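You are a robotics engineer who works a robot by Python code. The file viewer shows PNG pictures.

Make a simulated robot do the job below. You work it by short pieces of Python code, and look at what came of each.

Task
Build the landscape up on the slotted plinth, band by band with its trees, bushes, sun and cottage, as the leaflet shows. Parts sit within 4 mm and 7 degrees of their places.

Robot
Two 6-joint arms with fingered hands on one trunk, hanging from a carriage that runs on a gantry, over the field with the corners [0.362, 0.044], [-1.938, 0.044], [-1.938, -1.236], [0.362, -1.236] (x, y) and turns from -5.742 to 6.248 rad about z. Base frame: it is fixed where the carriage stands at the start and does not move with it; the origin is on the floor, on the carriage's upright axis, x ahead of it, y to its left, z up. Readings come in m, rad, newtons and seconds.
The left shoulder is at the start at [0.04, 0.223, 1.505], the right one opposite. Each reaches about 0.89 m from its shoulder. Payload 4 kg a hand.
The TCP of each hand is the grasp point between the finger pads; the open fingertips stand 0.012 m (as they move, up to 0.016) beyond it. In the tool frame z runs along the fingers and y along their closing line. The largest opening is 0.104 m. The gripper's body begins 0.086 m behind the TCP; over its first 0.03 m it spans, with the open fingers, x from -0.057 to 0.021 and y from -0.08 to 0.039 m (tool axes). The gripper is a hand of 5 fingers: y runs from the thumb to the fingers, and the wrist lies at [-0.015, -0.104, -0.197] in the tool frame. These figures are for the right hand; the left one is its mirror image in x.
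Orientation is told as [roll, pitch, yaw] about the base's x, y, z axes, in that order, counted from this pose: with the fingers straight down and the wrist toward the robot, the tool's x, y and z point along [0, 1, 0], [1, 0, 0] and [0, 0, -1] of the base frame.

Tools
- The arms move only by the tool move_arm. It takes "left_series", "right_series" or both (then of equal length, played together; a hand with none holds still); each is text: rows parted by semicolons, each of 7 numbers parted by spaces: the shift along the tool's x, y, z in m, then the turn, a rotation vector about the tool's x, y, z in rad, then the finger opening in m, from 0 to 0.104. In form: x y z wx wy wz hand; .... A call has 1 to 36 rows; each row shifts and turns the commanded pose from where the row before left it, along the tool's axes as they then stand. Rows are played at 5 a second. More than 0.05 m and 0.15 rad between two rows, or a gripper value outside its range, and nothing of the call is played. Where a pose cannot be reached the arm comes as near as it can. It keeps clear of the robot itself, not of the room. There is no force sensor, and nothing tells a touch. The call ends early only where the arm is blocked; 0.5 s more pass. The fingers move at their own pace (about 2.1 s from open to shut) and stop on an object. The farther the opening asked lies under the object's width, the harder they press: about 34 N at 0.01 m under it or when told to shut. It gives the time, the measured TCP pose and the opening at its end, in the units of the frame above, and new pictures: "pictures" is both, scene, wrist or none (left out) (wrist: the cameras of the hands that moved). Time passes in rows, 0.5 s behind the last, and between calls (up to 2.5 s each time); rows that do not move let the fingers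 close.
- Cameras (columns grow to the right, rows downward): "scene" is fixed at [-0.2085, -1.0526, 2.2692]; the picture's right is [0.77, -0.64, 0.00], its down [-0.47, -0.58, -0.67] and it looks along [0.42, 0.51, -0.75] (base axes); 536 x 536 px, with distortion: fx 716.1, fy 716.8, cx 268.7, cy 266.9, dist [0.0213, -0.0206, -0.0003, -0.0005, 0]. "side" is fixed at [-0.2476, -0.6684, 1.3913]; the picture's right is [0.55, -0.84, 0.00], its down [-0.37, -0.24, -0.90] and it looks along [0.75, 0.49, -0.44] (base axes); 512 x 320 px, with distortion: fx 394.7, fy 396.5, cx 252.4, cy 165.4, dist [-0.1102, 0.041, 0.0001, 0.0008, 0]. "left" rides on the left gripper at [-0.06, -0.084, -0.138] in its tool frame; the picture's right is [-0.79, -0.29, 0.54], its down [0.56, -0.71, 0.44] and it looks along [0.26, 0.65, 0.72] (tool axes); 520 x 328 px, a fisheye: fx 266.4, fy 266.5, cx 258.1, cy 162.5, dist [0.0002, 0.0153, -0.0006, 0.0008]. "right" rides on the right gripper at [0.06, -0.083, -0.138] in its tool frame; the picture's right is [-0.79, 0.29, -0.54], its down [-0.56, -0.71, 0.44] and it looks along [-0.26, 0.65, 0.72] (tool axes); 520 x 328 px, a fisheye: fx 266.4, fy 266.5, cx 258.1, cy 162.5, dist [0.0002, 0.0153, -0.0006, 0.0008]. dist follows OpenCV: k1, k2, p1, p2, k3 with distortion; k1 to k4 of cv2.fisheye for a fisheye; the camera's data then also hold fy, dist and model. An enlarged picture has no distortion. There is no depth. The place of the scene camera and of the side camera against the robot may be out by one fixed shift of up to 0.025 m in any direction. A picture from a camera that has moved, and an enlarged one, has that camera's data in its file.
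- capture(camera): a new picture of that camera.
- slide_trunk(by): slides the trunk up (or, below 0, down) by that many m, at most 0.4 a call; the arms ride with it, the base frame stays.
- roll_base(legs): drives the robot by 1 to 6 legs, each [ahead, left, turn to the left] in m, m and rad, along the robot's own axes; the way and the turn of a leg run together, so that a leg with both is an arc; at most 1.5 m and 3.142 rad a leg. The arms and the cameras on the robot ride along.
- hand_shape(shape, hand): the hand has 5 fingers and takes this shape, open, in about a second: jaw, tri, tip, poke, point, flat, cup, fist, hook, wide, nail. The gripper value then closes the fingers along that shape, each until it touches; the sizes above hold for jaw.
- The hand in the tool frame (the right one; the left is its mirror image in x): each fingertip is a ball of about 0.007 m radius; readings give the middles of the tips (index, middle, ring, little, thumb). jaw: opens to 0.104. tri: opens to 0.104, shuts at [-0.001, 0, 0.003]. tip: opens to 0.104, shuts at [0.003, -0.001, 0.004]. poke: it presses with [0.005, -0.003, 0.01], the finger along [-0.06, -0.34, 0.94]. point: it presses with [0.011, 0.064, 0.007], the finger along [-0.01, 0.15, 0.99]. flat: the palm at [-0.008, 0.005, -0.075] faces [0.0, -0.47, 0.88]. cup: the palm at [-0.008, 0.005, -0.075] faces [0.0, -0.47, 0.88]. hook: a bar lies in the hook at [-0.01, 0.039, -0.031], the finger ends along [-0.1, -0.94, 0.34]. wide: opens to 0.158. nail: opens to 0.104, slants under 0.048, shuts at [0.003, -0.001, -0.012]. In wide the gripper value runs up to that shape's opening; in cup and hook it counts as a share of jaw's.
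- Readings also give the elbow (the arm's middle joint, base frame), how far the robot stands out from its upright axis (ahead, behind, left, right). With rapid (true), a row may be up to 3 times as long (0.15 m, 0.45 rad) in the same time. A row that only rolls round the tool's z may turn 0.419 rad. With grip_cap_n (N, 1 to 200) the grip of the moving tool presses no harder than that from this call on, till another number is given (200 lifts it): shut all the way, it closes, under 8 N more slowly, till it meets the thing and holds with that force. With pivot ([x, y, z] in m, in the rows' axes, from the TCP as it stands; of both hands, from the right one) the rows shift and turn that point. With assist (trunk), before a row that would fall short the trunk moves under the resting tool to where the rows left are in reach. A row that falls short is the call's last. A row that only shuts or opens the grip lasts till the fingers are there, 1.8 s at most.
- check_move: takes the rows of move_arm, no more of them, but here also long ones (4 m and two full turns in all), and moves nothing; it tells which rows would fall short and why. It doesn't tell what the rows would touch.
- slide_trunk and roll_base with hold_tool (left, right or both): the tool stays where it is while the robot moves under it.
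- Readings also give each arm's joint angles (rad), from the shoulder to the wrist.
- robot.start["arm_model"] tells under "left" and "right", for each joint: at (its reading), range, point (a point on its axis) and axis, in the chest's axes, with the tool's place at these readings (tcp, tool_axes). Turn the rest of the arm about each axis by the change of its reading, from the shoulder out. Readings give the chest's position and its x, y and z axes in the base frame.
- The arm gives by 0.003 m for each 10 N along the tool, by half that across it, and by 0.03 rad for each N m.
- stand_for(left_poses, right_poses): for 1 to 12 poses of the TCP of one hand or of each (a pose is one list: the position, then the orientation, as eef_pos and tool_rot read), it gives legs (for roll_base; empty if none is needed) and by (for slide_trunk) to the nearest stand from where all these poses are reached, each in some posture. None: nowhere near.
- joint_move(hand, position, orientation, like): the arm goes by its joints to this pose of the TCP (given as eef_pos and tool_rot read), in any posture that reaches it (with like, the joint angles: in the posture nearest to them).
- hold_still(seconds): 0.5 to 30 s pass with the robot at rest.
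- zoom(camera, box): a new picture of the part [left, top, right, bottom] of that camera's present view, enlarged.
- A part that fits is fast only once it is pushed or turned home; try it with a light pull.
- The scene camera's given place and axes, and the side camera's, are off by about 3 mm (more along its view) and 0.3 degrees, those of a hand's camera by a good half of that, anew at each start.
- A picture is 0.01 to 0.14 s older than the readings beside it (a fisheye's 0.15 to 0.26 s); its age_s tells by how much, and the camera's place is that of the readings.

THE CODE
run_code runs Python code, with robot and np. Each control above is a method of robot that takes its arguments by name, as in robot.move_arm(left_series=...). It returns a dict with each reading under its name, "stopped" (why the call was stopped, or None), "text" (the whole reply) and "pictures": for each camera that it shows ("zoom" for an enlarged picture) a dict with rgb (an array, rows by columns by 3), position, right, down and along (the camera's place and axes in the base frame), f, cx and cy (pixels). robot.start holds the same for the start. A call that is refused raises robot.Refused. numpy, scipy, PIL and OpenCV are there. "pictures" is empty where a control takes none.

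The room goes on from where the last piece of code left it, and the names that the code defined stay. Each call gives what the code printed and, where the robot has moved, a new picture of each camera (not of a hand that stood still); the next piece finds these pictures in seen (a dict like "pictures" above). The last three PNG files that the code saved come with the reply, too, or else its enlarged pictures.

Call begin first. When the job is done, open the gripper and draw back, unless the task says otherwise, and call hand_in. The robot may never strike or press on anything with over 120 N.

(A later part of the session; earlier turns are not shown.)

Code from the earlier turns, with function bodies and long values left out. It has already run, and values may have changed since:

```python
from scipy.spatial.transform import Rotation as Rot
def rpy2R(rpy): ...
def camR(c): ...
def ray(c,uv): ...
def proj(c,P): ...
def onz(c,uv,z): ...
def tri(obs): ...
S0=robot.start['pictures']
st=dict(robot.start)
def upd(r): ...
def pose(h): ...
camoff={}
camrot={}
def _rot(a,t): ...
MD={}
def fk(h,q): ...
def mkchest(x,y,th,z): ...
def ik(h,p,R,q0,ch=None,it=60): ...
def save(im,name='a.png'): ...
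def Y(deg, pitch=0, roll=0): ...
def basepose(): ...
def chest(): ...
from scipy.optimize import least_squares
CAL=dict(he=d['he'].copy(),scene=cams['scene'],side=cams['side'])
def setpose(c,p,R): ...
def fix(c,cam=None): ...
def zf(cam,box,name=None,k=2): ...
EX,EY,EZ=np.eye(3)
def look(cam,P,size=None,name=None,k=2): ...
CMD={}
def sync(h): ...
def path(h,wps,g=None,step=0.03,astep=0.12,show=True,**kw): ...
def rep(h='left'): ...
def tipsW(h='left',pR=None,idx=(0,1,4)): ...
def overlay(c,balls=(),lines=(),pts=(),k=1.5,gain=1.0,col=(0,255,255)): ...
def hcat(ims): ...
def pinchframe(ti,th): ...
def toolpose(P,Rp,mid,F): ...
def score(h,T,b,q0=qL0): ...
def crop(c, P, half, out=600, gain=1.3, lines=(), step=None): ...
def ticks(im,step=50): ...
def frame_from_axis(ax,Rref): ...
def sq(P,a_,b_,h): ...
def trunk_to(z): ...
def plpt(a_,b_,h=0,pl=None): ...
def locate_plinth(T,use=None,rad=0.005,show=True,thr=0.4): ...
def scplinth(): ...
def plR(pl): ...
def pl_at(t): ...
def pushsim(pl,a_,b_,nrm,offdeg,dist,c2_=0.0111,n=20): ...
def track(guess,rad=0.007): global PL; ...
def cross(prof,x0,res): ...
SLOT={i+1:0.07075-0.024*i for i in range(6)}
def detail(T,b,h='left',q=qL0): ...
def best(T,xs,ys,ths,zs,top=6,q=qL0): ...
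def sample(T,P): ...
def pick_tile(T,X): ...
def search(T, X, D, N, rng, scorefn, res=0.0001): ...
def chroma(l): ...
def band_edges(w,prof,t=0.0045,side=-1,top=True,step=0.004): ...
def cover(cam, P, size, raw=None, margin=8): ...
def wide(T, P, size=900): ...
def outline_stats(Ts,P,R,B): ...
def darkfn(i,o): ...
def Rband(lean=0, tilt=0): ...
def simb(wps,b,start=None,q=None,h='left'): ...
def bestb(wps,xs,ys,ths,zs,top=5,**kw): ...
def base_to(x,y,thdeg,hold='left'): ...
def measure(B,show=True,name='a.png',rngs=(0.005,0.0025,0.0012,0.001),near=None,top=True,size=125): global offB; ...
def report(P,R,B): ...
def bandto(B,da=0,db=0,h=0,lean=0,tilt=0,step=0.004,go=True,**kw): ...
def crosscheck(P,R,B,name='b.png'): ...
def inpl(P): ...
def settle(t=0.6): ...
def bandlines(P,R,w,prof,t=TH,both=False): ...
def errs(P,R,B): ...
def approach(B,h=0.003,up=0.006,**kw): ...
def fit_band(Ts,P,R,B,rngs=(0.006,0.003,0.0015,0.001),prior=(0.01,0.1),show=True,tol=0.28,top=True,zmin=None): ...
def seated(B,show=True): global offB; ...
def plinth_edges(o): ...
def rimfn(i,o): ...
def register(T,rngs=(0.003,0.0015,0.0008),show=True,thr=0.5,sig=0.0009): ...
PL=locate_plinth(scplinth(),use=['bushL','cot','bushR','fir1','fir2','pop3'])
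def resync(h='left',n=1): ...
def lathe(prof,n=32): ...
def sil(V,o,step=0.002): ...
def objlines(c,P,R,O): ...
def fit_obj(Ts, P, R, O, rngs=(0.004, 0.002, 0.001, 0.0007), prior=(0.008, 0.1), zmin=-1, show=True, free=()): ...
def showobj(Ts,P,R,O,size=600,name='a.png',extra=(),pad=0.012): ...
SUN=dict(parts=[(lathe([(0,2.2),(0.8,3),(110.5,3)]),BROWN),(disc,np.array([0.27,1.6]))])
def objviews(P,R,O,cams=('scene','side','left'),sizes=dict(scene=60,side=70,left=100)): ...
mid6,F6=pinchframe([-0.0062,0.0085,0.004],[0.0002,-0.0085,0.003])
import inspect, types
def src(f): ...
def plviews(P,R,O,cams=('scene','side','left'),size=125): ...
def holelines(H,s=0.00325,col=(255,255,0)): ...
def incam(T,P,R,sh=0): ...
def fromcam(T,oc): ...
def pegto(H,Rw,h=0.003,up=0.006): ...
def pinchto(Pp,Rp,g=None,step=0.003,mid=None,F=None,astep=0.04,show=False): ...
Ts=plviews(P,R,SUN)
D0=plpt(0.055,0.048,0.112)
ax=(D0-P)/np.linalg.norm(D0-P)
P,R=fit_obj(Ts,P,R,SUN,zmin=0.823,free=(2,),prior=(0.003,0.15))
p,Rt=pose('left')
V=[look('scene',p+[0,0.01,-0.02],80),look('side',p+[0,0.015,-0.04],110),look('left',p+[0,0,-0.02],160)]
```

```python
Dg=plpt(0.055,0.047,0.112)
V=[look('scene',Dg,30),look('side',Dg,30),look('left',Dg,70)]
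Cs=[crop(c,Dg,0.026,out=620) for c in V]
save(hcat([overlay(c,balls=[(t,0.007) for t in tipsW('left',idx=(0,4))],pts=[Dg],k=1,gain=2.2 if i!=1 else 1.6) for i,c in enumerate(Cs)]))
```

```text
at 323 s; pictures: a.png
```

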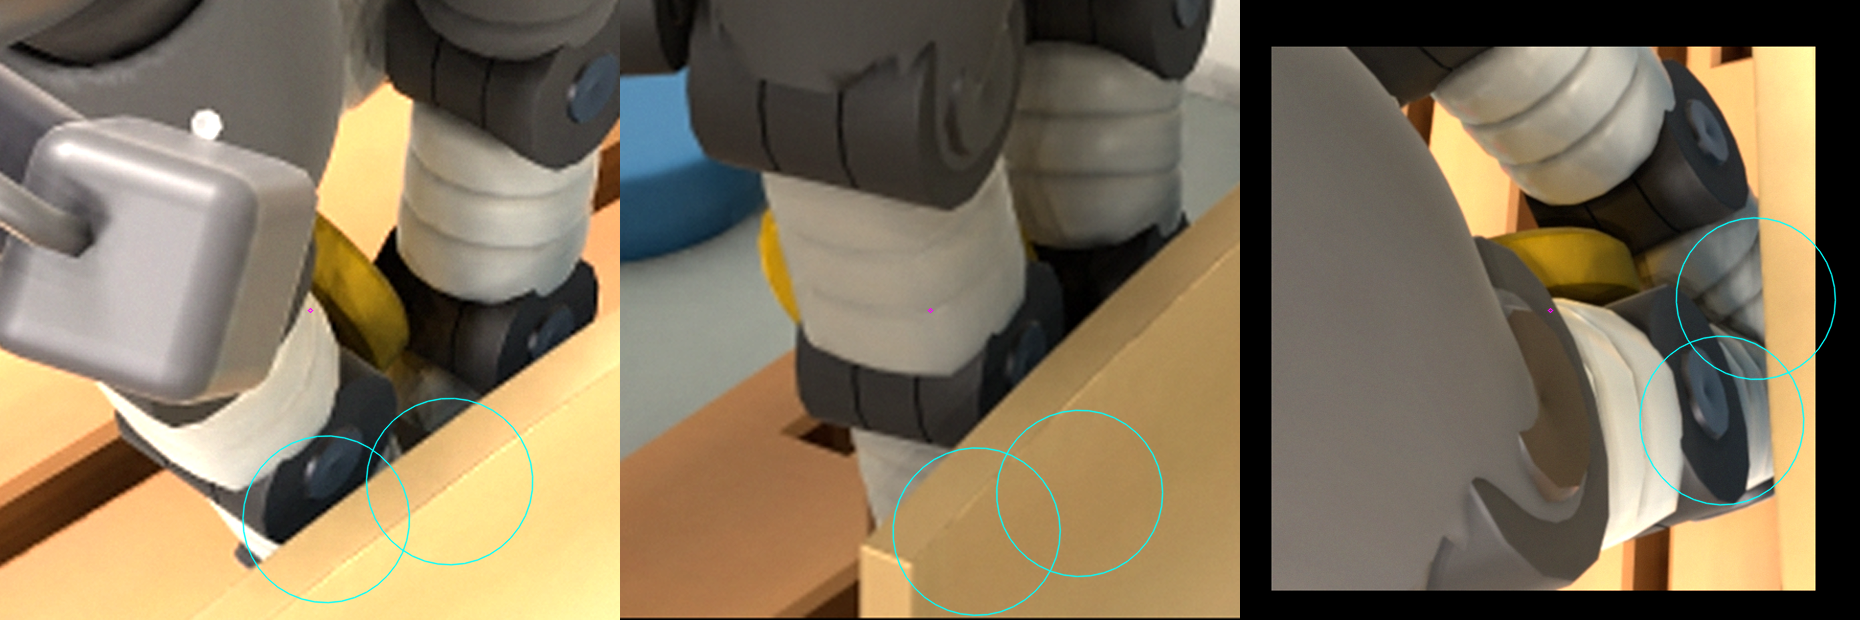

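```python
print(pose('right'),st['right_joint angles'],st['left_elbow'],st['right_elbow'],camoff['right'],camrot['right'])
def camtool(h,pc,target,uvdir=(-0.25,0.0),roll=0):
    # tool pose that puts the hand's camera at pc and shows target at the picture direction uvdir
    z=np.array(target)-pc;z/=np.linalg.norm(z);x=np.cross(-EZ,z);x/=np.linalg.norm(x);y=np.cross(z,x)
    Rc=np.c_[x,y,z]@_rot(EZ,np.radians(roll))@_rot(np.array([0,1.,0]),-uvdir[0])@_rot(EX,uvdir[1])
    Rt=Rc@camrot[h].T;return pc-Rt@camoff[h],Rt
res=[]
for pc in [(x,y,z) for x in(-0.05,0.02,0.1) for y in(-0.15,-0.12) for z in(0.9,0.96)]:
    for roll in(-60,-30,0,30,60):
        t=camtool('right',np.array(pc),plpt(0.05,0.04,0.05),roll=roll)
        for q0 in (st['right_joint angles'],[0,-0.2,0,1.5,0,0,0]):
            s=ik('right',t[0],t[1],np.array(q0,float),it=80)
            if s['err']<0.002: res.append((min(s['sv']/0.1,s['marg']/0.3),pc,roll,np.round(t[0],3),np.round(s['q'],2)))
res.sort(key=lambda a:-a[0])
for r in res[:10]: print(r)
```

```text
(array([-0.5586, -0.1457,  0.5895]), array([[ 0.8895,  0.257 , -0.3778],
       [ 0.4519, -0.6168,  0.6445],
       [-0.0674, -0.744 , -0.6648]])) [-0.344, 0.119, 0.0, 0.838, 0.094, -0.695, 0.002] [0.1049, 0.0251, 1.1053] [-0.5036, -0.0679, 1.0796] [ 0.0616 -0.0843 -0.1372] [[-0.7882 -0.5584 -0.2586]
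 [ 0.2877 -0.7058  0.6473]
 [-0.544   0.4359  0.717 ]]
(np.float64(0.13431702980582716), (-0.05, -0.15, 0.9), 30, array([ 0.109, -0.178,  0.84 ]), array([ 0.07, -0.36,  0.  ,  0.76,  1.83, -0.91, -1.41]))
(np.float64(0.13405501091393324), (-0.05, -0.15, 0.9), 30, array([ 0.109, -0.178,  0.84 ]), array([ 0.07, -0.36,  0.  ,  0.76,  1.83, -0.91, -1.41]))
(np.float64(0.04557775783428716), (-0.05, -0.12, 0.9), 30, array([ 0.107, -0.158,  0.841]), array([-0.02, -0.39,  0.  ,  0.81,  1.87, -0.88, -1.48]))
(np.float64(0.04541850572191346), (-0.05, -0.12, 0.9), 30, array([ 0.107, -0.158,  0.841]), array([-0.02, -0.39,  0.  ,  0.81,  1.87, -0.88, -1.48]))
(np.float64(7.736687584046505e-09), (-0.05, -0.12, 0.9), 60, array([ 0.111, -0.131,  0.839]), array([ 0.15, -0.37,  0.  ,  0.37,  2.17, -0.96, -1.32]))
(np.float64(5.878451882527404e-09), (-0.05, -0.12, 0.9), 60, array([ 0.111, -0.131,  0.839]), array([ 0.15, -0.37,  0.  ,  0.37,  2.17, -0.96, -1.32]))
(np.float64(1.485978140798547e-12), (-0.05, -0.15, 0.9), 60, array([ 0.111, -0.151,  0.839]), array([ 0.19, -0.35,  0.  ,  0.37,  2.08, -0.95, -1.21]))
(np.float64(9.74083027878429e-13), (-0.05, -0.15, 0.9), 60, array([ 0.111, -0.151,  0.839]), array([ 0.19, -0.35,  0.  ,  0.37,  2.08, -0.95, -1.21]))
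(np.float64(0.0), (-0.05, -0.15, 0.9), 0, array([ 0.109, -0.201,  0.856]), array([-0.03, -0.4 ,  0.  ,  1.06,  1.57, -0.91, -1.64]))
at 323 s; pictures: none, as the robot has not moved
```

```python
print(MD['right']['rng'],MD['left']['rng'])
cp,cR=chest()
res=[]
for pc in [(x,y,z) for x in(-0.2,-0.13,-0.05) for y in(-0.2,-0.17) for z in(0.85,0.92,1.0)]:
    for roll in(-30,0,20,40):
      for uv in[(-0.25,0),(-0.6,0)]:
        t=camtool('right',np.array(pc),plpt(0.05,0.04,0.05),uvdir=uv,roll=roll)
        s=ik('right',t[0],t[1],np.array([0,-0.2,0,1.0,1,-0.8,-1],float),it=60)
        if s['err']<0.002: res.append((min(s['sv']/0.1,s['marg']/0.3),pc,roll,uv,np.round(t[0],3),np.round(s['q'],2),np.round((s['pts'][3]-cp)@cR,2)))
res.sort(key=lambda a:-a[0])
for r in res[:12]: print(r)
```

```text
[[-1.1519  2.9671]
 [-0.4014  2.5656]
 [ 0.      0.    ]
 [ 0.0349  2.5133]
 [-2.8623  2.8623]
 [-2.0071  2.0071]
 [-3.002   3.002 ]] [[-1.1519  2.9671]
 [-0.4014  2.5656]
 [ 0.      0.    ]
 [ 0.0349  2.5133]
 [-2.8623  2.8623]
 [-2.0071  2.0071]
 [-3.002   3.002 ]]
(np.float64(0.8369236300879168), (-0.2, -0.17, 0.85), -30, (-0.25, 0), array([-0.037, -0.225,  0.845]), array([-0.23, -0.15,  0.  ,  1.36,  1.74, -1.15, -2.04]), array([ 0.07, -0.16, -0.41]))
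(np.float64(0.8234211723549215), (-0.2, -0.2, 0.92), 20, (-0.25, 0), array([-0.039, -0.222,  0.861]), array([-0.23, -0.15,  0.  ,  1.4 ,  1.63, -1.09, -1.08]), array([ 0.07, -0.16, -0.4 ]))
(np.float64(0.821601620448162), (-0.2, -0.2, 0.85), -30, (-0.25, 0), array([-0.034, -0.248,  0.845]), array([-0.16, -0.12,  0.  ,  1.3 ,  1.73, -1.19, -2.01]), array([ 0.09, -0.17, -0.41]))
(np.float64(0.8046929708680839), (-0.2, -0.2, 0.92), -30, (-0.6, 0), array([-0.056, -0.295,  0.926]), array([-0.35, -0.12,  0.  ,  1.7 ,  1.84, -0.92, -1.92]), array([ 0.04, -0.18, -0.38]))
(np.float64(0.7981467253125284), (-0.2, -0.2, 0.92), 0, (-0.25, 0), array([-0.038, -0.236,  0.873]), array([-0.24, -0.16,  0.  ,  1.51,  1.56, -1.11, -1.32]), array([ 0.07, -0.16, -0.4 ]))
(np.float64(0.7939587676025023), (-0.2, -0.2, 0.92), 40, (-0.25, 0), array([-0.04 , -0.204,  0.855]), array([-0.24, -0.16,  0.  ,  1.33,  1.67, -1.07, -0.82]), array([ 0.06, -0.16, -0.41]))
(np.float64(0.7915292410625125), (-0.2, -0.17, 0.92), -30, (-0.6, 0), array([-0.061, -0.272,  0.926]), array([-0.43, -0.16,  0.  ,  1.74,  1.85, -0.91, -1.98]), array([ 0.01, -0.17, -0.38]))
(np.float64(0.7797271730289227), (-0.2, -0.17, 0.85), -30, (-0.6, 0), array([-0.062, -0.272,  0.871]), array([-0.27, -0.08,  0.  ,  1.3 ,  2.21, -1.08, -2.32]), array([ 0.05, -0.19, -0.42]))
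(np.float64(0.7615286191848887), (-0.2, -0.2, 0.85), -30, (-0.6, 0), array([-0.058, -0.295,  0.871]), array([-0.2 , -0.05,  0.  ,  1.25,  2.19, -1.1 , -2.26]), array([ 0.07, -0.2 , -0.42]))
(np.float64(0.7129103596109219), (-0.2, -0.17, 0.92), 20, (-0.25, 0), array([-0.04 , -0.199,  0.861]), array([-0.31, -0.19,  0.  ,  1.45,  1.63, -1.06, -1.12]), array([ 0.04, -0.15, -0.4 ]))
(np.float64(0.701136293703804), (-0.2, -0.2, 0.92), 0, (-0.6, 0), array([-0.06 , -0.29 ,  0.875]), array([-0.33, -0.12,  0.  ,  1.58,  1.79, -0.81, -1.46]), array([ 0.04, -0.18, -0.39]))
(np.float64(0.6912880966472416), (-0.2, -0.17, 0.92), 40, (-0.25, 0), array([-0.041, -0.182,  0.855]), array([-0.31, -0.19,  0.  ,  1.37,  1.68, -1.04, -0.87]), array([ 0.04, -0.15, -0.4 ]))
at 323 s; pictures: none, as the robot has not moved
```

```python
def R2rpy(R):
    f=lambda x:Rot.from_matrix(rpy2R(x).T@R).as_rotvec()
    best_=None
    for x0 in([0,0,0],[0,-1,0],[1,0,1],[-1,0,-1]):
        s=least_squares(f,x0)
        if s.cost<1e-12: return s.x
    return s.x
t=camtool('right',np.array([-0.2,-0.195,0.92]),plpt(0.05,0.04,0.05),uvdir=(-0.25,0),roll=10)
s=ik('right',t[0],t[1],np.array([0,-0.2,0,1.0,1,-0.8,-1],float));print(s['q'])
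pl0=pose('left')
try:
    r=upd(robot.joint_move(hand='right',position=[float(v) for v in t[0]],orientation=[float(v) for v in R2rpy(t[1])],like=[float(v) for v in s['q']]));sync('right');settle()
    print(r['stopped'],pose('right')[0],pose('left')[0]-pl0[0],basepose())
    c=look('right',plpt(0.05,0.04,0.06),87);save(overlay(c,k=1.8,gain=1.4))
except robot.Refused as e: print(e)
```

```text
[-0.2472 -0.1618  0.      1.4609  1.5994 -1.0934 -1.2052]
None [-0.0386 -0.2251  0.8666] [0.     0.0001 0.    ] (np.float64(-0.2516), np.float64(0.0186), np.float64(-1.057442683206748), np.float64(1.4108))
at 326 s; pictures: scene, right, side, a.png
```

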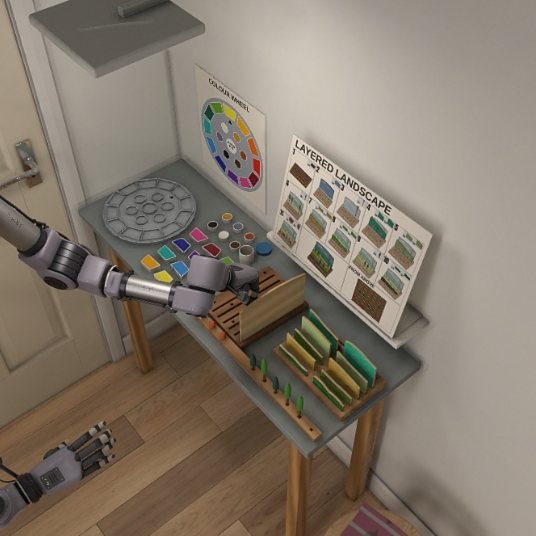

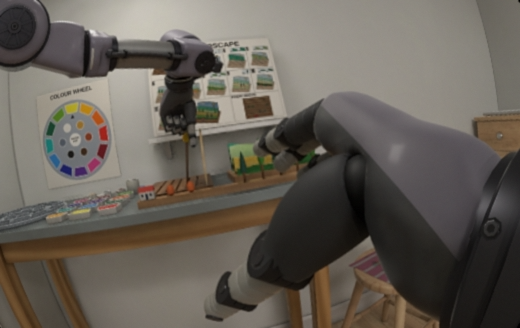

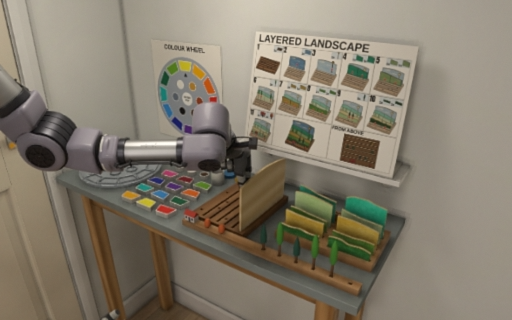

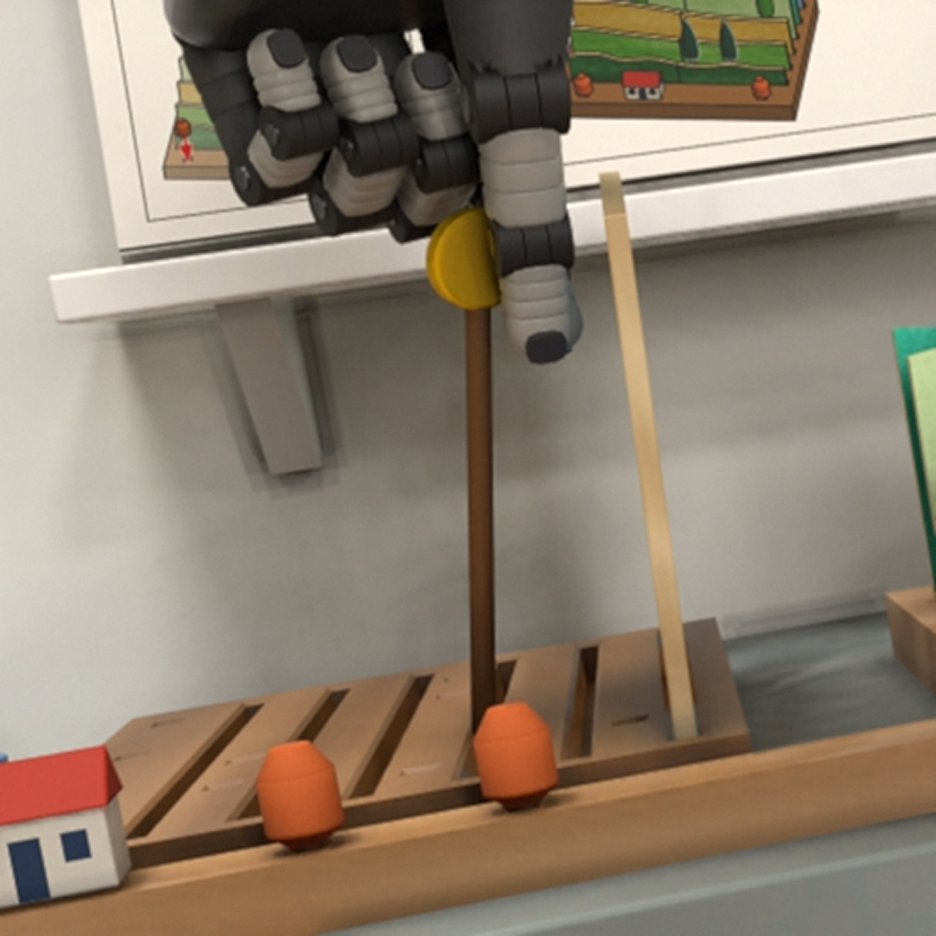

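```python
cR_=c
Cr=crop(c,plpt(0.05,0.04,0.06),0.08,out=900)
Fg=onz(c,(485/1.8,738/1.8),PL[2]);print(inpl(Fg))
D0,e=tri([(c,(476/1.8,258/1.8)),(Cs[1],(897-620,255)),(Cs[0],(300,285))]);print(inpl(D0),e)
o,d=ray(c,(483/1.8,700/1.8));
for s_ in np.arange(0.58,0.70,0.01):
    Q=o+d*s_;u=(Q-D0)/np.linalg.norm(Q-D0);print(inpl(D0+u*0.1217))
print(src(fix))
```

```text
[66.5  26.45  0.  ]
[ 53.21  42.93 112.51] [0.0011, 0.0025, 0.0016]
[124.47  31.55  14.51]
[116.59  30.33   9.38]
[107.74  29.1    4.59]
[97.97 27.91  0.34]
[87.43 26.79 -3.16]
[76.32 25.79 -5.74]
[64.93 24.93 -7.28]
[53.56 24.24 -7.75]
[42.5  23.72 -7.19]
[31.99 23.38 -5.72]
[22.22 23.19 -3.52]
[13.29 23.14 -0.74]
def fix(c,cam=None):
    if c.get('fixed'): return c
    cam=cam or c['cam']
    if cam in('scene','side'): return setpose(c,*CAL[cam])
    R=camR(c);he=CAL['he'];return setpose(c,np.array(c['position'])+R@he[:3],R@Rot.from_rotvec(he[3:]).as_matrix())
at 326 s; pictures: none, as the robot has not moved
```

```python
_fix0=fix
def fix(c,cam=None):
    if c.get('fixed'): return c
    cam=cam or c['cam']
    if cam=='right':
        R=camR(c);he=CAL.get('heR',np.zeros(6));return setpose(c,np.array(c['position'])+R@he[:3],R@Rot.from_rotvec(he[3:]).as_matrix())
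    return _fix0(c,cam)
def pllines():
    L=[np.array([plpt(a_,b_) for a_,b_ in[(-0.11,-0.085),(0.11,-0.085),(0.11,0.085),(-0.11,0.085),(-0.11,-0.085)]])]
    for k in range(1,7): L.append(np.array([plpt(a_,SLOT[k]+d_) for a_,d_ in[(-0.1013,0.0038),(0.1013,0.0038),(0.1013,-0.0038),(-0.1013,-0.0038),(-0.1013,0.0038)]]))
    return L
c=look('right',plpt(0.05,0.04,0.05),87)
Cr=crop(c,plpt(0.05,0.035,0.0),0.055,out=950)
save(hcat([overlay(Cr,k=1,gain=1.5),overlay(Cr,lines=pllines(),k=1,gain=1.5)]))
```

```text
at 326 s; pictures: a.png
```

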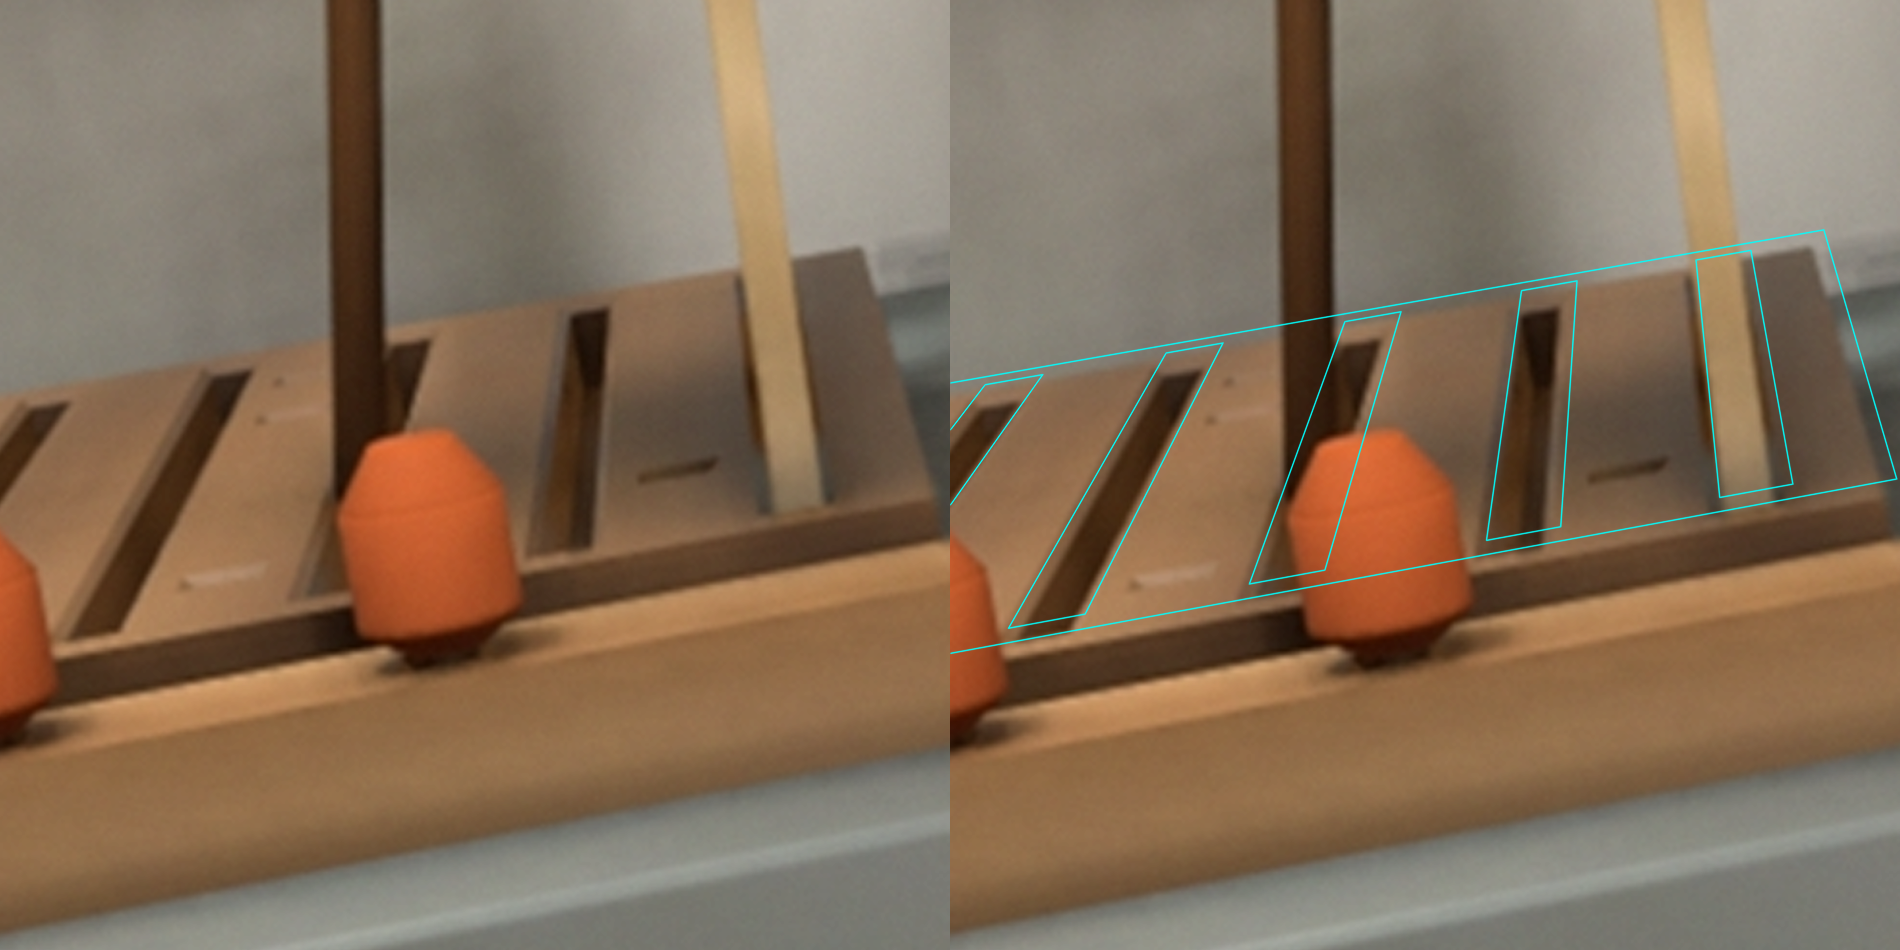

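```python
dw=Cr['down']*(11/Cr['f'])+Cr['right']*(17/Cr['f'])   # world rotation that moves the overlay left and down
raw=robot.capture(camera='right')['pictures']['right'];CAL['heR']=np.r_[0,0,0,camR(raw).T@dw]
c=look('right',plpt(0.05,0.04,0.06),87);Cr=crop(c,plpt(0.05,0.035,0.0),0.055,out=950);print(proj(Cr,plpt(-0.11,0.085)),proj(Cr,plpt(0.11,0.085)))
F=plpt(0.057,0.0228,-0.0012);D0=plpt(0.054,0.042,0.119);R=frame_from_axis(D0-F,_rot(EZ,np.radians(10)));P=F.copy()
Ts=plviews(P,R,SUN)+[[c]];P,R=fit_obj(Ts,P,R,SUN,zmin=0.828,free=(2,3),prior=(0.003,0.15),rngs=(0.003,0.002,0.001,0.0007));print(inpl(P),inpl(P+R[:,2]*0.1217),R[:,0]);showobj(Ts,P,R,SUN,size=560,pad=0.012,name='b.png',extra=[(np.array([t+0.007*np.array([0,np.cos(a_),np.sin(a_)]) for a_ in np.linspace(0,6.3,30)]),(255,0,255)) for t in tipsW('left',idx=(0,4))])
print([inpl(t) for t in tipsW('left',idx=(0,4))])
```

```text
[[873.8942 229.159 ]] [[946.7485 478.4532]]
cam reg d [ 0.3 -0.2 -0.2] [-0.02 -0.01 -0.01] n 143 inl 137 med 0.16
fit d [ 4.1 -1.  -3.8] +- [1.  0.6 0.6] rot [ 0.  -4.7 -0.2] n [4, 25, 6, 104] inl 117 med 0.07 camshift [[0.1, -0.2, -0.1], [-0.0, -0.5, -0.0]]
[52.82 23.62 -5.05] [ 59.78  43.17 114.87] [0.9813 0.1701 0.0898]
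[array([48.89, 57.68, 95.09]), array([59.72, 54.84, 95.5 ])]
at 326 s; pictures: b.png
```

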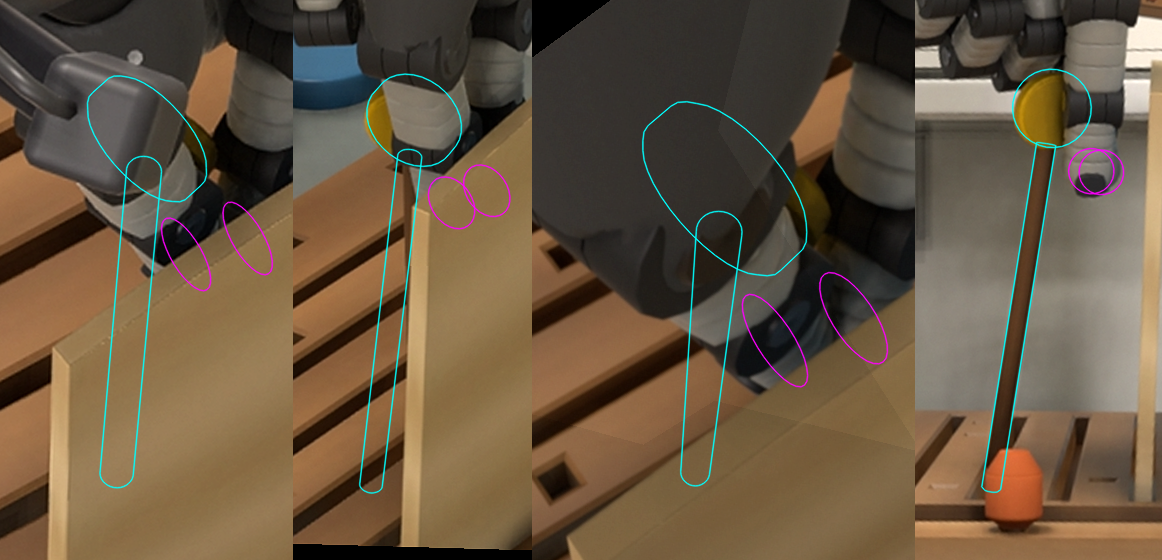

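```python
c=look('right',plpt(0.05,0.04,0.06),87)
F=plpt(0.025,0.0228,-0.0012);D0=plpt(0.053,0.041,0.114);R=frame_from_axis(D0-F,_rot(EZ,np.radians(10)));P=D0-R[:,2]*0.1217
Ts=plviews(P,R,SUN)+[[c]];P,R=fit_obj(Ts,P,R,SUN,zmin=0.828,free=(2,3),prior=(0.005,0.15),rngs=(0.003,0.002,0.001,0.0007));print(inpl(P),inpl(P+R[:,2]*0.1217),R[:,0])
showobj(Ts,P,R,SUN,size=700,pad=0.012,name='b.png')
```

```text
cam reg d [ 0.3 -0.2 -0.2] [-0.02 -0.01 -0.01] n 143 inl 136 med 0.17
fit d [-7.4  1.4 -1.5] +- [0.7 0.5 0.9] rot [0.2 3.5 3.7] n [1, 37, 6, 105] inl 135 med 0.06 camshift [[0.2, -0.5, -0.2], [-0.0, 0.6, 0.2]]
[32.08 21.39 -4.35] [ 52.01  41.52 114.01] [0.9553 0.2158 0.2019]
at 326 s; pictures: b.png
```

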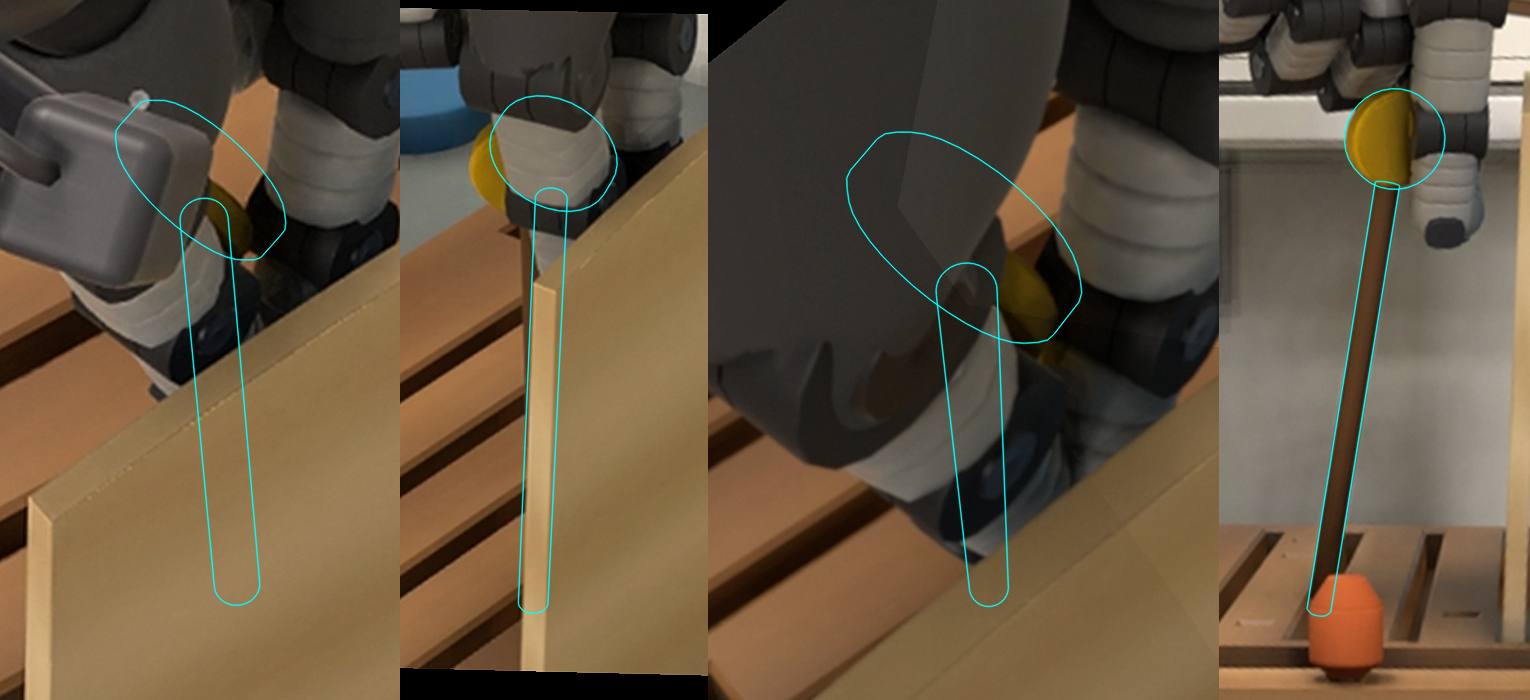

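```python
def four(Pc,half=0.035,gain=1.6,name='a.png',extra=()):
    V=[look('scene',Pc,45),look('side',Pc,60),look('left',Pc,110),look('right',Pc,87)]
    Cs=[crop(c,Pc,half if c['cam']!='right' else half*1.0,out=490) for c in V]
    save(hcat([overlay(c,balls=[(t,0.007) for t in tipsW('left',idx=(0,4))],lines=list(extra),pts=[Pc],k=1,gain=gain) for c in Cs]),name);return V,Cs
t=toolpose(plpt(0.050,0.0465,0.098),Y(-11,0,-5),mid6,F6)
p0,R0=CMD['left'];tm=(p0+0.3*(t[0]-p0),R0)
path('left',[(tm[0],tm[1],0.016,0.01),(t[0],t[1],0.016,0.004)],astep=0.08,show=False);settle(0.5)
print([inpl(t) for t in tipsW('left',idx=(0,4))],st['left_opening'])
V,Cs=four(plpt(0.056,0.041,0.112))
save(overlay(V[3],k=1.2,gain=1.4),'b.png')
```

```text
[array([35.02, 42.71, 99.93]), array([64.53, 51.73, 99.64])] 0.0168
at 328 s; pictures: scene, left, side, a.png, b.png
```

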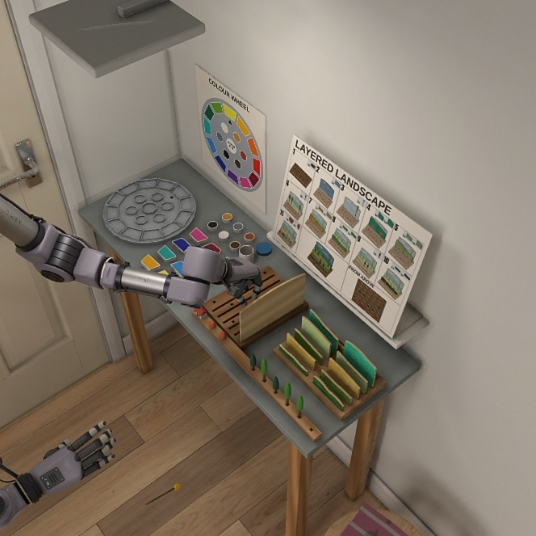

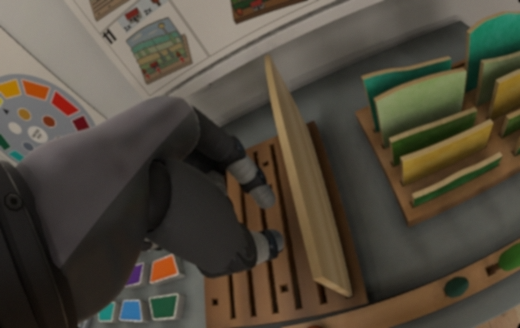

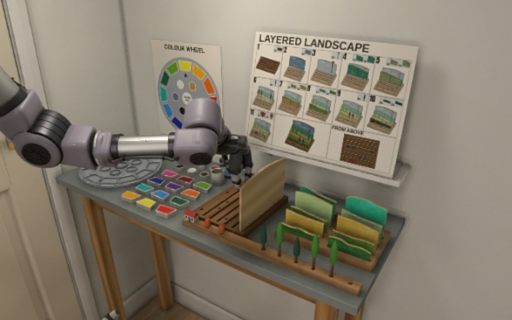

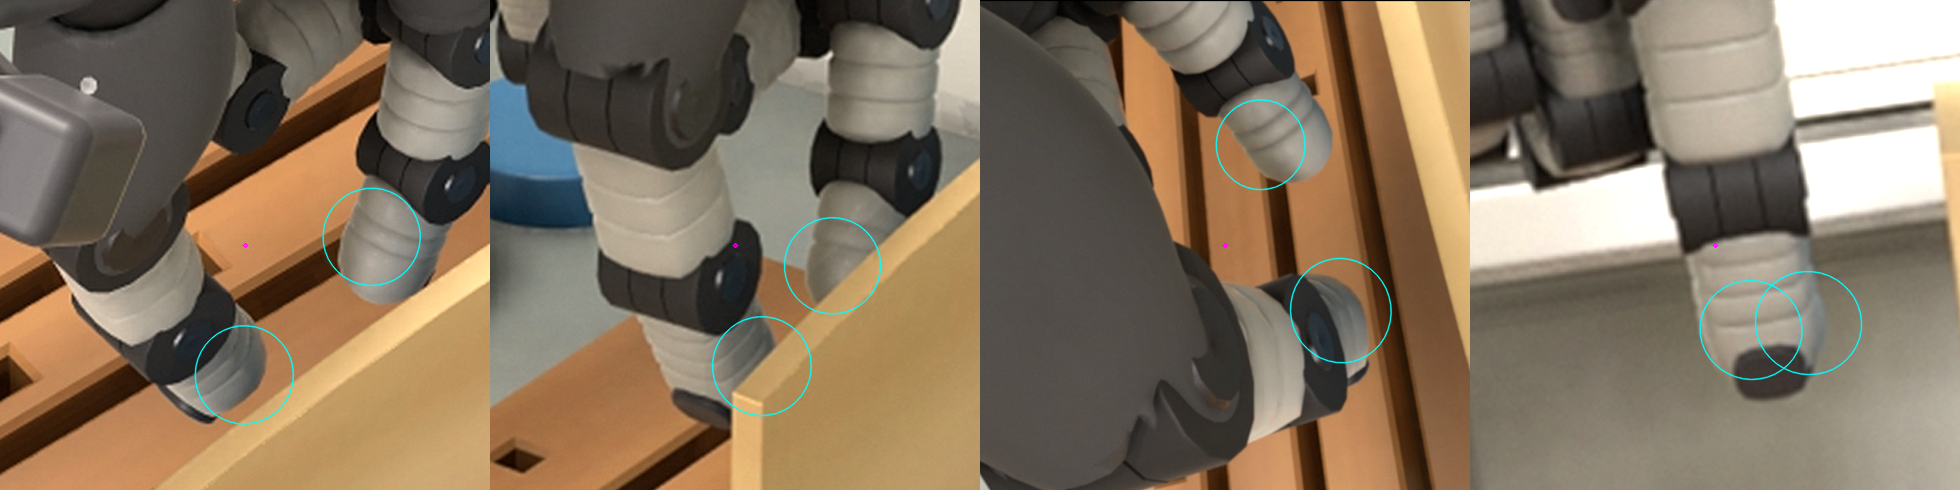

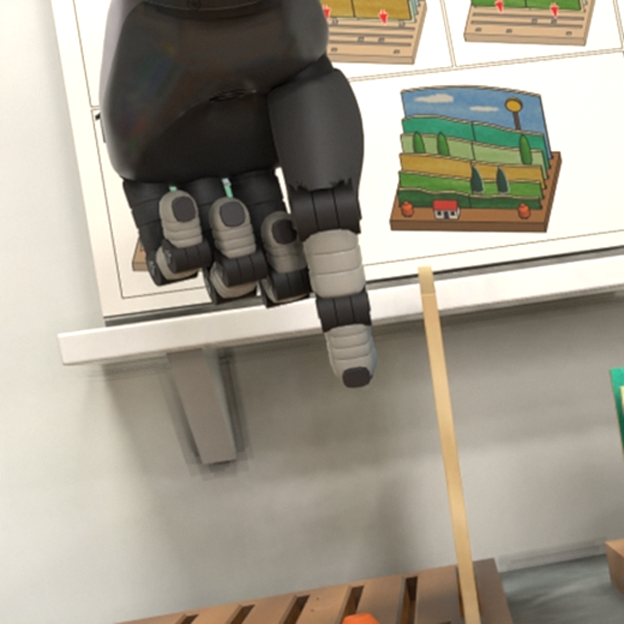

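```python
p,Rt=CMD['left'];path('left',[(p+[0,0.03,0.02],None),(p+[-0.03,0.06,0.08],None)],g=0.016)
c=zf('scene',[125,455,205,535]);c2=look('scene',plpt(0.05,0,0.02),130);c3=look('side',plpt(0.05,0,0.02),150)
save(hcat([overlay(c,k=1.2,gain=1.3),overlay(c2,lines=pllines(),k=1.2,gain=1.3),overlay(c3,lines=pllines(),k=1.3,gain=1.3)]))
print(onz(fix(dict(S0['scene'],cam='scene')),(177,487),0.003),onz(fix(dict(S0['scene'],cam='scene')),(147,503),0.003))
```

```text
left at [ 0.4133 -0.1274  1.0021] meas-cmd [-1.8 -0.4 -0. ] [-6.92 -1.45 18.63] open 0.0168
[ 0.2112 -0.0671  0.003 ] [ 0.1044 -0.0495  0.003 ]
at 330 s; pictures: scene, left, side, a.png
```

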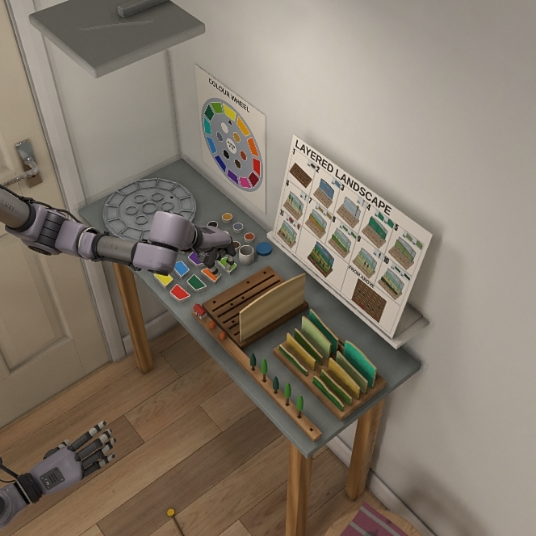

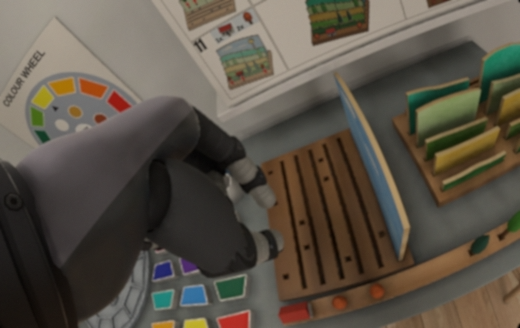

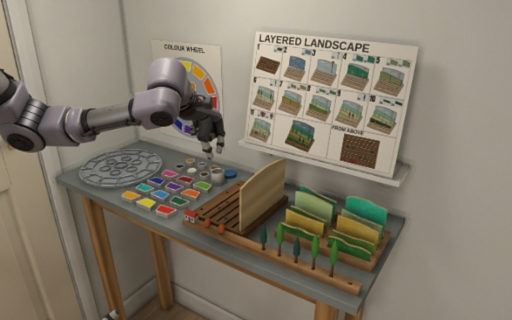

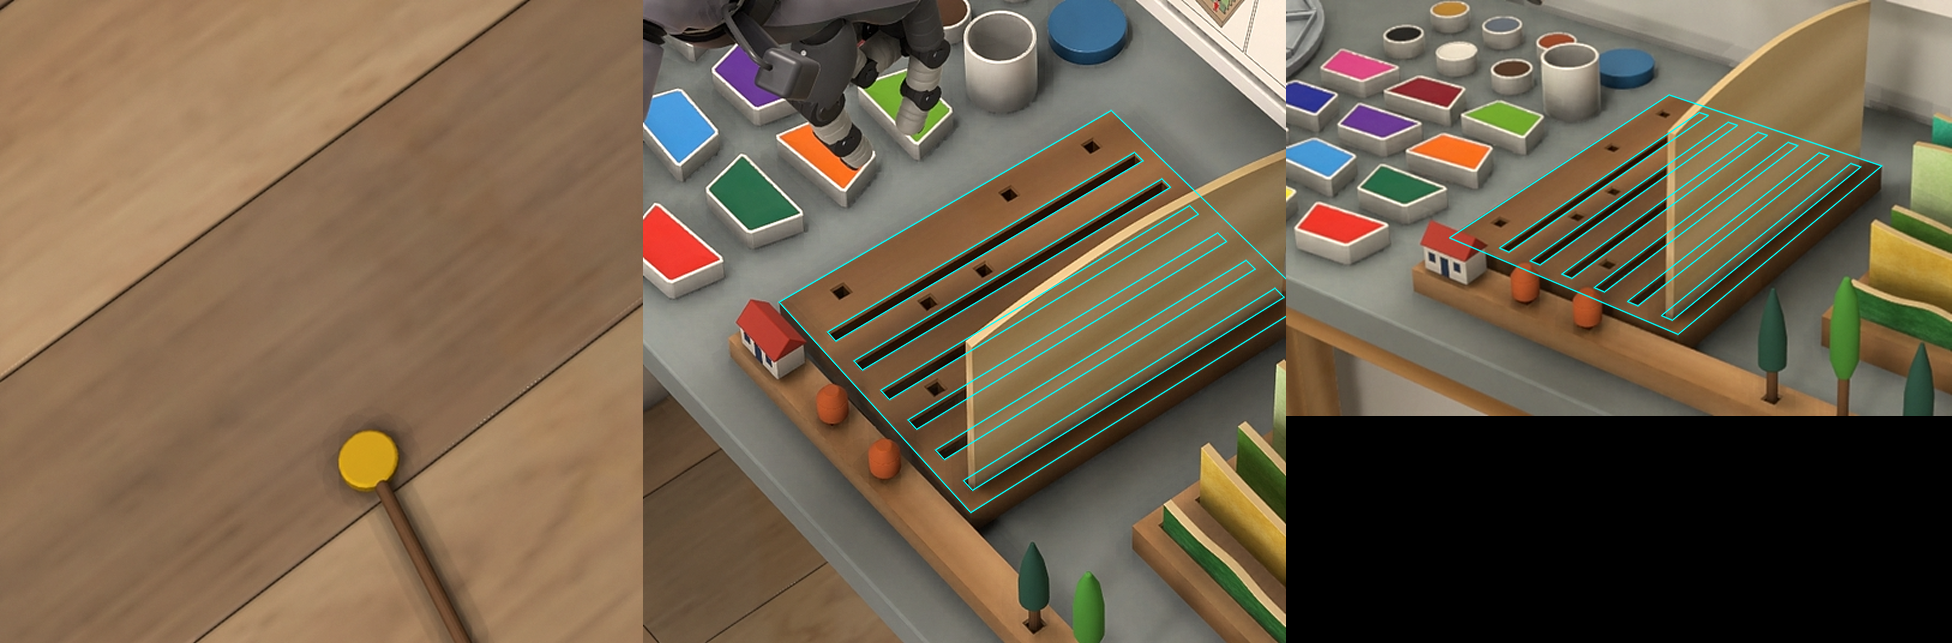

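```python
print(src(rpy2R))
R0=np.array([[0,1,0],[1,0,0],[0,0,-1.]]);rep('left')
Ds=onz(c,(368/1.2,459/1.2),0.0045);S1=onz(c,(462/1.2,638/1.2),0.003);u=(S1-Ds);u[2]=0;u/=np.linalg.norm(u);print(Ds,S1,u,np.degrees(np.arctan2(u[1],u[0])))
import builtins
used=set()
for n,f in list(globals().items()):
    if isinstance(f,types.FunctionType) and f.__globals__ is globals():
        def walk(co):
            s=set(co.co_names)
            for k in co.co_consts:
                if isinstance(k,types.CodeType): s|=walk(k)
            return s
        import dis
        def gl(co):
            s={i.argval for i in dis.get_instructions(co) if i.opname=='LOAD_GLOBAL'}
            for k in co.co_consts:
                if isinstance(k,types.CodeType): s|=gl(k)
            return s
        used|=gl(f.__code__)
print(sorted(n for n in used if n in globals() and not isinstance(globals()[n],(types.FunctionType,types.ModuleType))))
```

```text
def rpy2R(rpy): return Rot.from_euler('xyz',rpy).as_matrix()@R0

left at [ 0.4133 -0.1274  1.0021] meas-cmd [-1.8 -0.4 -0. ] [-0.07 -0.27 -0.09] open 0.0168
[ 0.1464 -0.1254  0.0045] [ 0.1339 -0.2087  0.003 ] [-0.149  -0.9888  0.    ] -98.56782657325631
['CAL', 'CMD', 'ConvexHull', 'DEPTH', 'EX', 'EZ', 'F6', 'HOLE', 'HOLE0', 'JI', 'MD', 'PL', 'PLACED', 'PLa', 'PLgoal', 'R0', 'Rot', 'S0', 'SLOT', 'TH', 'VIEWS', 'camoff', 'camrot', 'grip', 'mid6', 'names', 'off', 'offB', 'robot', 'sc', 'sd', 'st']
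at 330 s; pictures: none, as the robot has not moved
```

```python
Pg=Ds+u*0.0267;Pg[2]=0.0;yawg=np.degrees(np.arctan2(u[1],u[0]))-90+360;print(Pg,yawg)
Rg=Y(yawg);print(Rg)
seeds=[np.array(q,float) for q in([0.2,0.2,0,0.8,0,-0.5,2.5],[0.2,0.2,0,0.8,0,-0.5,-2.5],[0.2,0.2,0,0.8,1.5,0.5,1.0],[0.2,0.2,0,0.8,-1.5,0.5,-1.0],[0.2,0.2,0,0.8,-1.5,-0.5,0],[0.2,0.2,0,0.8,1.5,-0.5,0])]
out=[]
for th in(-120,-90,-60,-30,0,30,60,90):
  for r_ in(0.2,0.3,0.4):
    for ang in(-40,-10,20):
      # left shoulder r_ from the wrist, ang off the heading
      W=Pg+Rg@np.array([0.015,-0.104,-0.197]);d_=np.radians(th+ang);sh=W[:2]-r_*np.array([np.cos(d_),np.sin(d_)]);t_=np.radians(th)
      bx,by=sh-np.array([0.04*np.cos(t_)-0.223*np.sin(t_),0.04*np.sin(t_)+0.223*np.cos(t_)])
      if by>0.044 or sh[0]>0.12 or bx>0.05: continue
      for z_ in(0.76,):
        ch=mkchest(bx,by,t_,z_)
        for q in seeds:
            s=ik('left',Pg,Rg,q,ch,it=40)
            if s['err']<0.001: out.append((round(min(s['sv']/0.1,s['marg']/0.3,(s['q'][1]+0.15)/0.3),2),np.round([bx,by,th,z_],2),np.round(s['q'],2),np.round(s['pts'][3],2)))
out.sort(key=lambda a:-a[0])
for o in out[:14]: print(o)
```

```text
[ 0.1424 -0.1518  0.    ] 171.4321734267437
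[[-0.149  -0.9888  0.    ]
 [-0.9888  0.149   0.    ]
 [ 0.      0.     -1.    ]]
(np.float64(0.97), array([ -0.12,  -0.13, -60.  ,   0.76]), array([-0.17,  0.22,  0.  ,  0.91, -2.41,  1.3 ,  0.48]), array([ 0.18, -0.02,  0.33]))
(np.float64(0.65), array([ -0.2 ,  -0.07, -60.  ,   0.76]), array([ 0.11,  0.08,  0.  ,  0.85,  0.57, -1.44, -2.49]), array([ 0.11, -0.08,  0.34]))
(np.float64(0.65), array([ -0.2 ,  -0.07, -60.  ,   0.76]), array([ 0.11,  0.08,  0.  ,  0.85,  0.57, -1.44, -2.49]), array([ 0.11, -0.08,  0.34]))
(np.float64(0.65), array([ -0.2 ,  -0.07, -60.  ,   0.76]), array([ 0.11,  0.08,  0.  ,  0.85,  0.57, -1.44, -2.49]), array([ 0.11, -0.08,  0.34]))
(np.float64(0.59), array([ -0.12,  -0.13, -60.  ,   0.76]), array([-0.19,  0.03,  0.  ,  1.18,  0.52, -1.45, -2.43]), array([ 0.11, -0.07,  0.34]))
(np.float64(0.59), array([ -0.12,  -0.13, -60.  ,   0.76]), array([-0.19,  0.03,  0.  ,  1.18,  0.52, -1.45, -2.43]), array([ 0.11, -0.07,  0.34]))
(np.float64(0.59), array([ -0.12,  -0.13, -60.  ,   0.76]), array([-0.19,  0.03,  0.  ,  1.18,  0.52, -1.45, -2.43]), array([ 0.11, -0.07,  0.34]))
(np.float64(0.54), array([ -0.2 ,  -0.07, -60.  ,   0.76]), array([ 0.15,  0.25,  0.  ,  0.53, -2.42,  1.3 ,  0.38]), array([ 0.17, -0.04,  0.34]))
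(np.float64(0.53), array([ -0.1 ,  -0.32, -30.  ,   0.76]), array([-0.17,  0.24,  0.  ,  0.96, -2.7 ,  1.45,  0.14]), array([ 0.12, -0.07,  0.34]))
(np.float64(0.51), array([ -0.1 ,  -0.32, -30.  ,   0.76]), array([-0.18,  0.01,  0.  ,  1.12,  0.24, -1.55, -2.85]), array([ 0.07, -0.16,  0.33]))
(np.float64(0.51), array([ -0.1 ,  -0.32, -30.  ,   0.76]), array([-0.18,  0.01,  0.  ,  1.12,  0.24, -1.55, -2.85]), array([ 0.07, -0.16,  0.33]))
(np.float64(0.45), array([ -0.2 ,  -0.3 , -30.  ,   0.76]), array([ 0.15,  0.26,  0.  ,  0.59, -2.73,  1.42,  0.04]), array([ 0.11, -0.09,  0.35]))
(np.float64(0.33), array([ -0.2 ,  -0.3 , -30.  ,   0.76]), array([ 0.12,  0.07,  0.  ,  0.77,  0.27, -1.52, -2.9 ]), array([ 0.08, -0.17,  0.34]))
(np.float64(0.33), array([ -0.2 ,  -0.3 , -30.  ,   0.76]), array([ 0.12,  0.07,  0.  ,  0.77,  0.27, -1.52, -2.9 ]), array([ 0.08, -0.17,  0.34]))
at 330 s; pictures: none, as the robot has not moved
```

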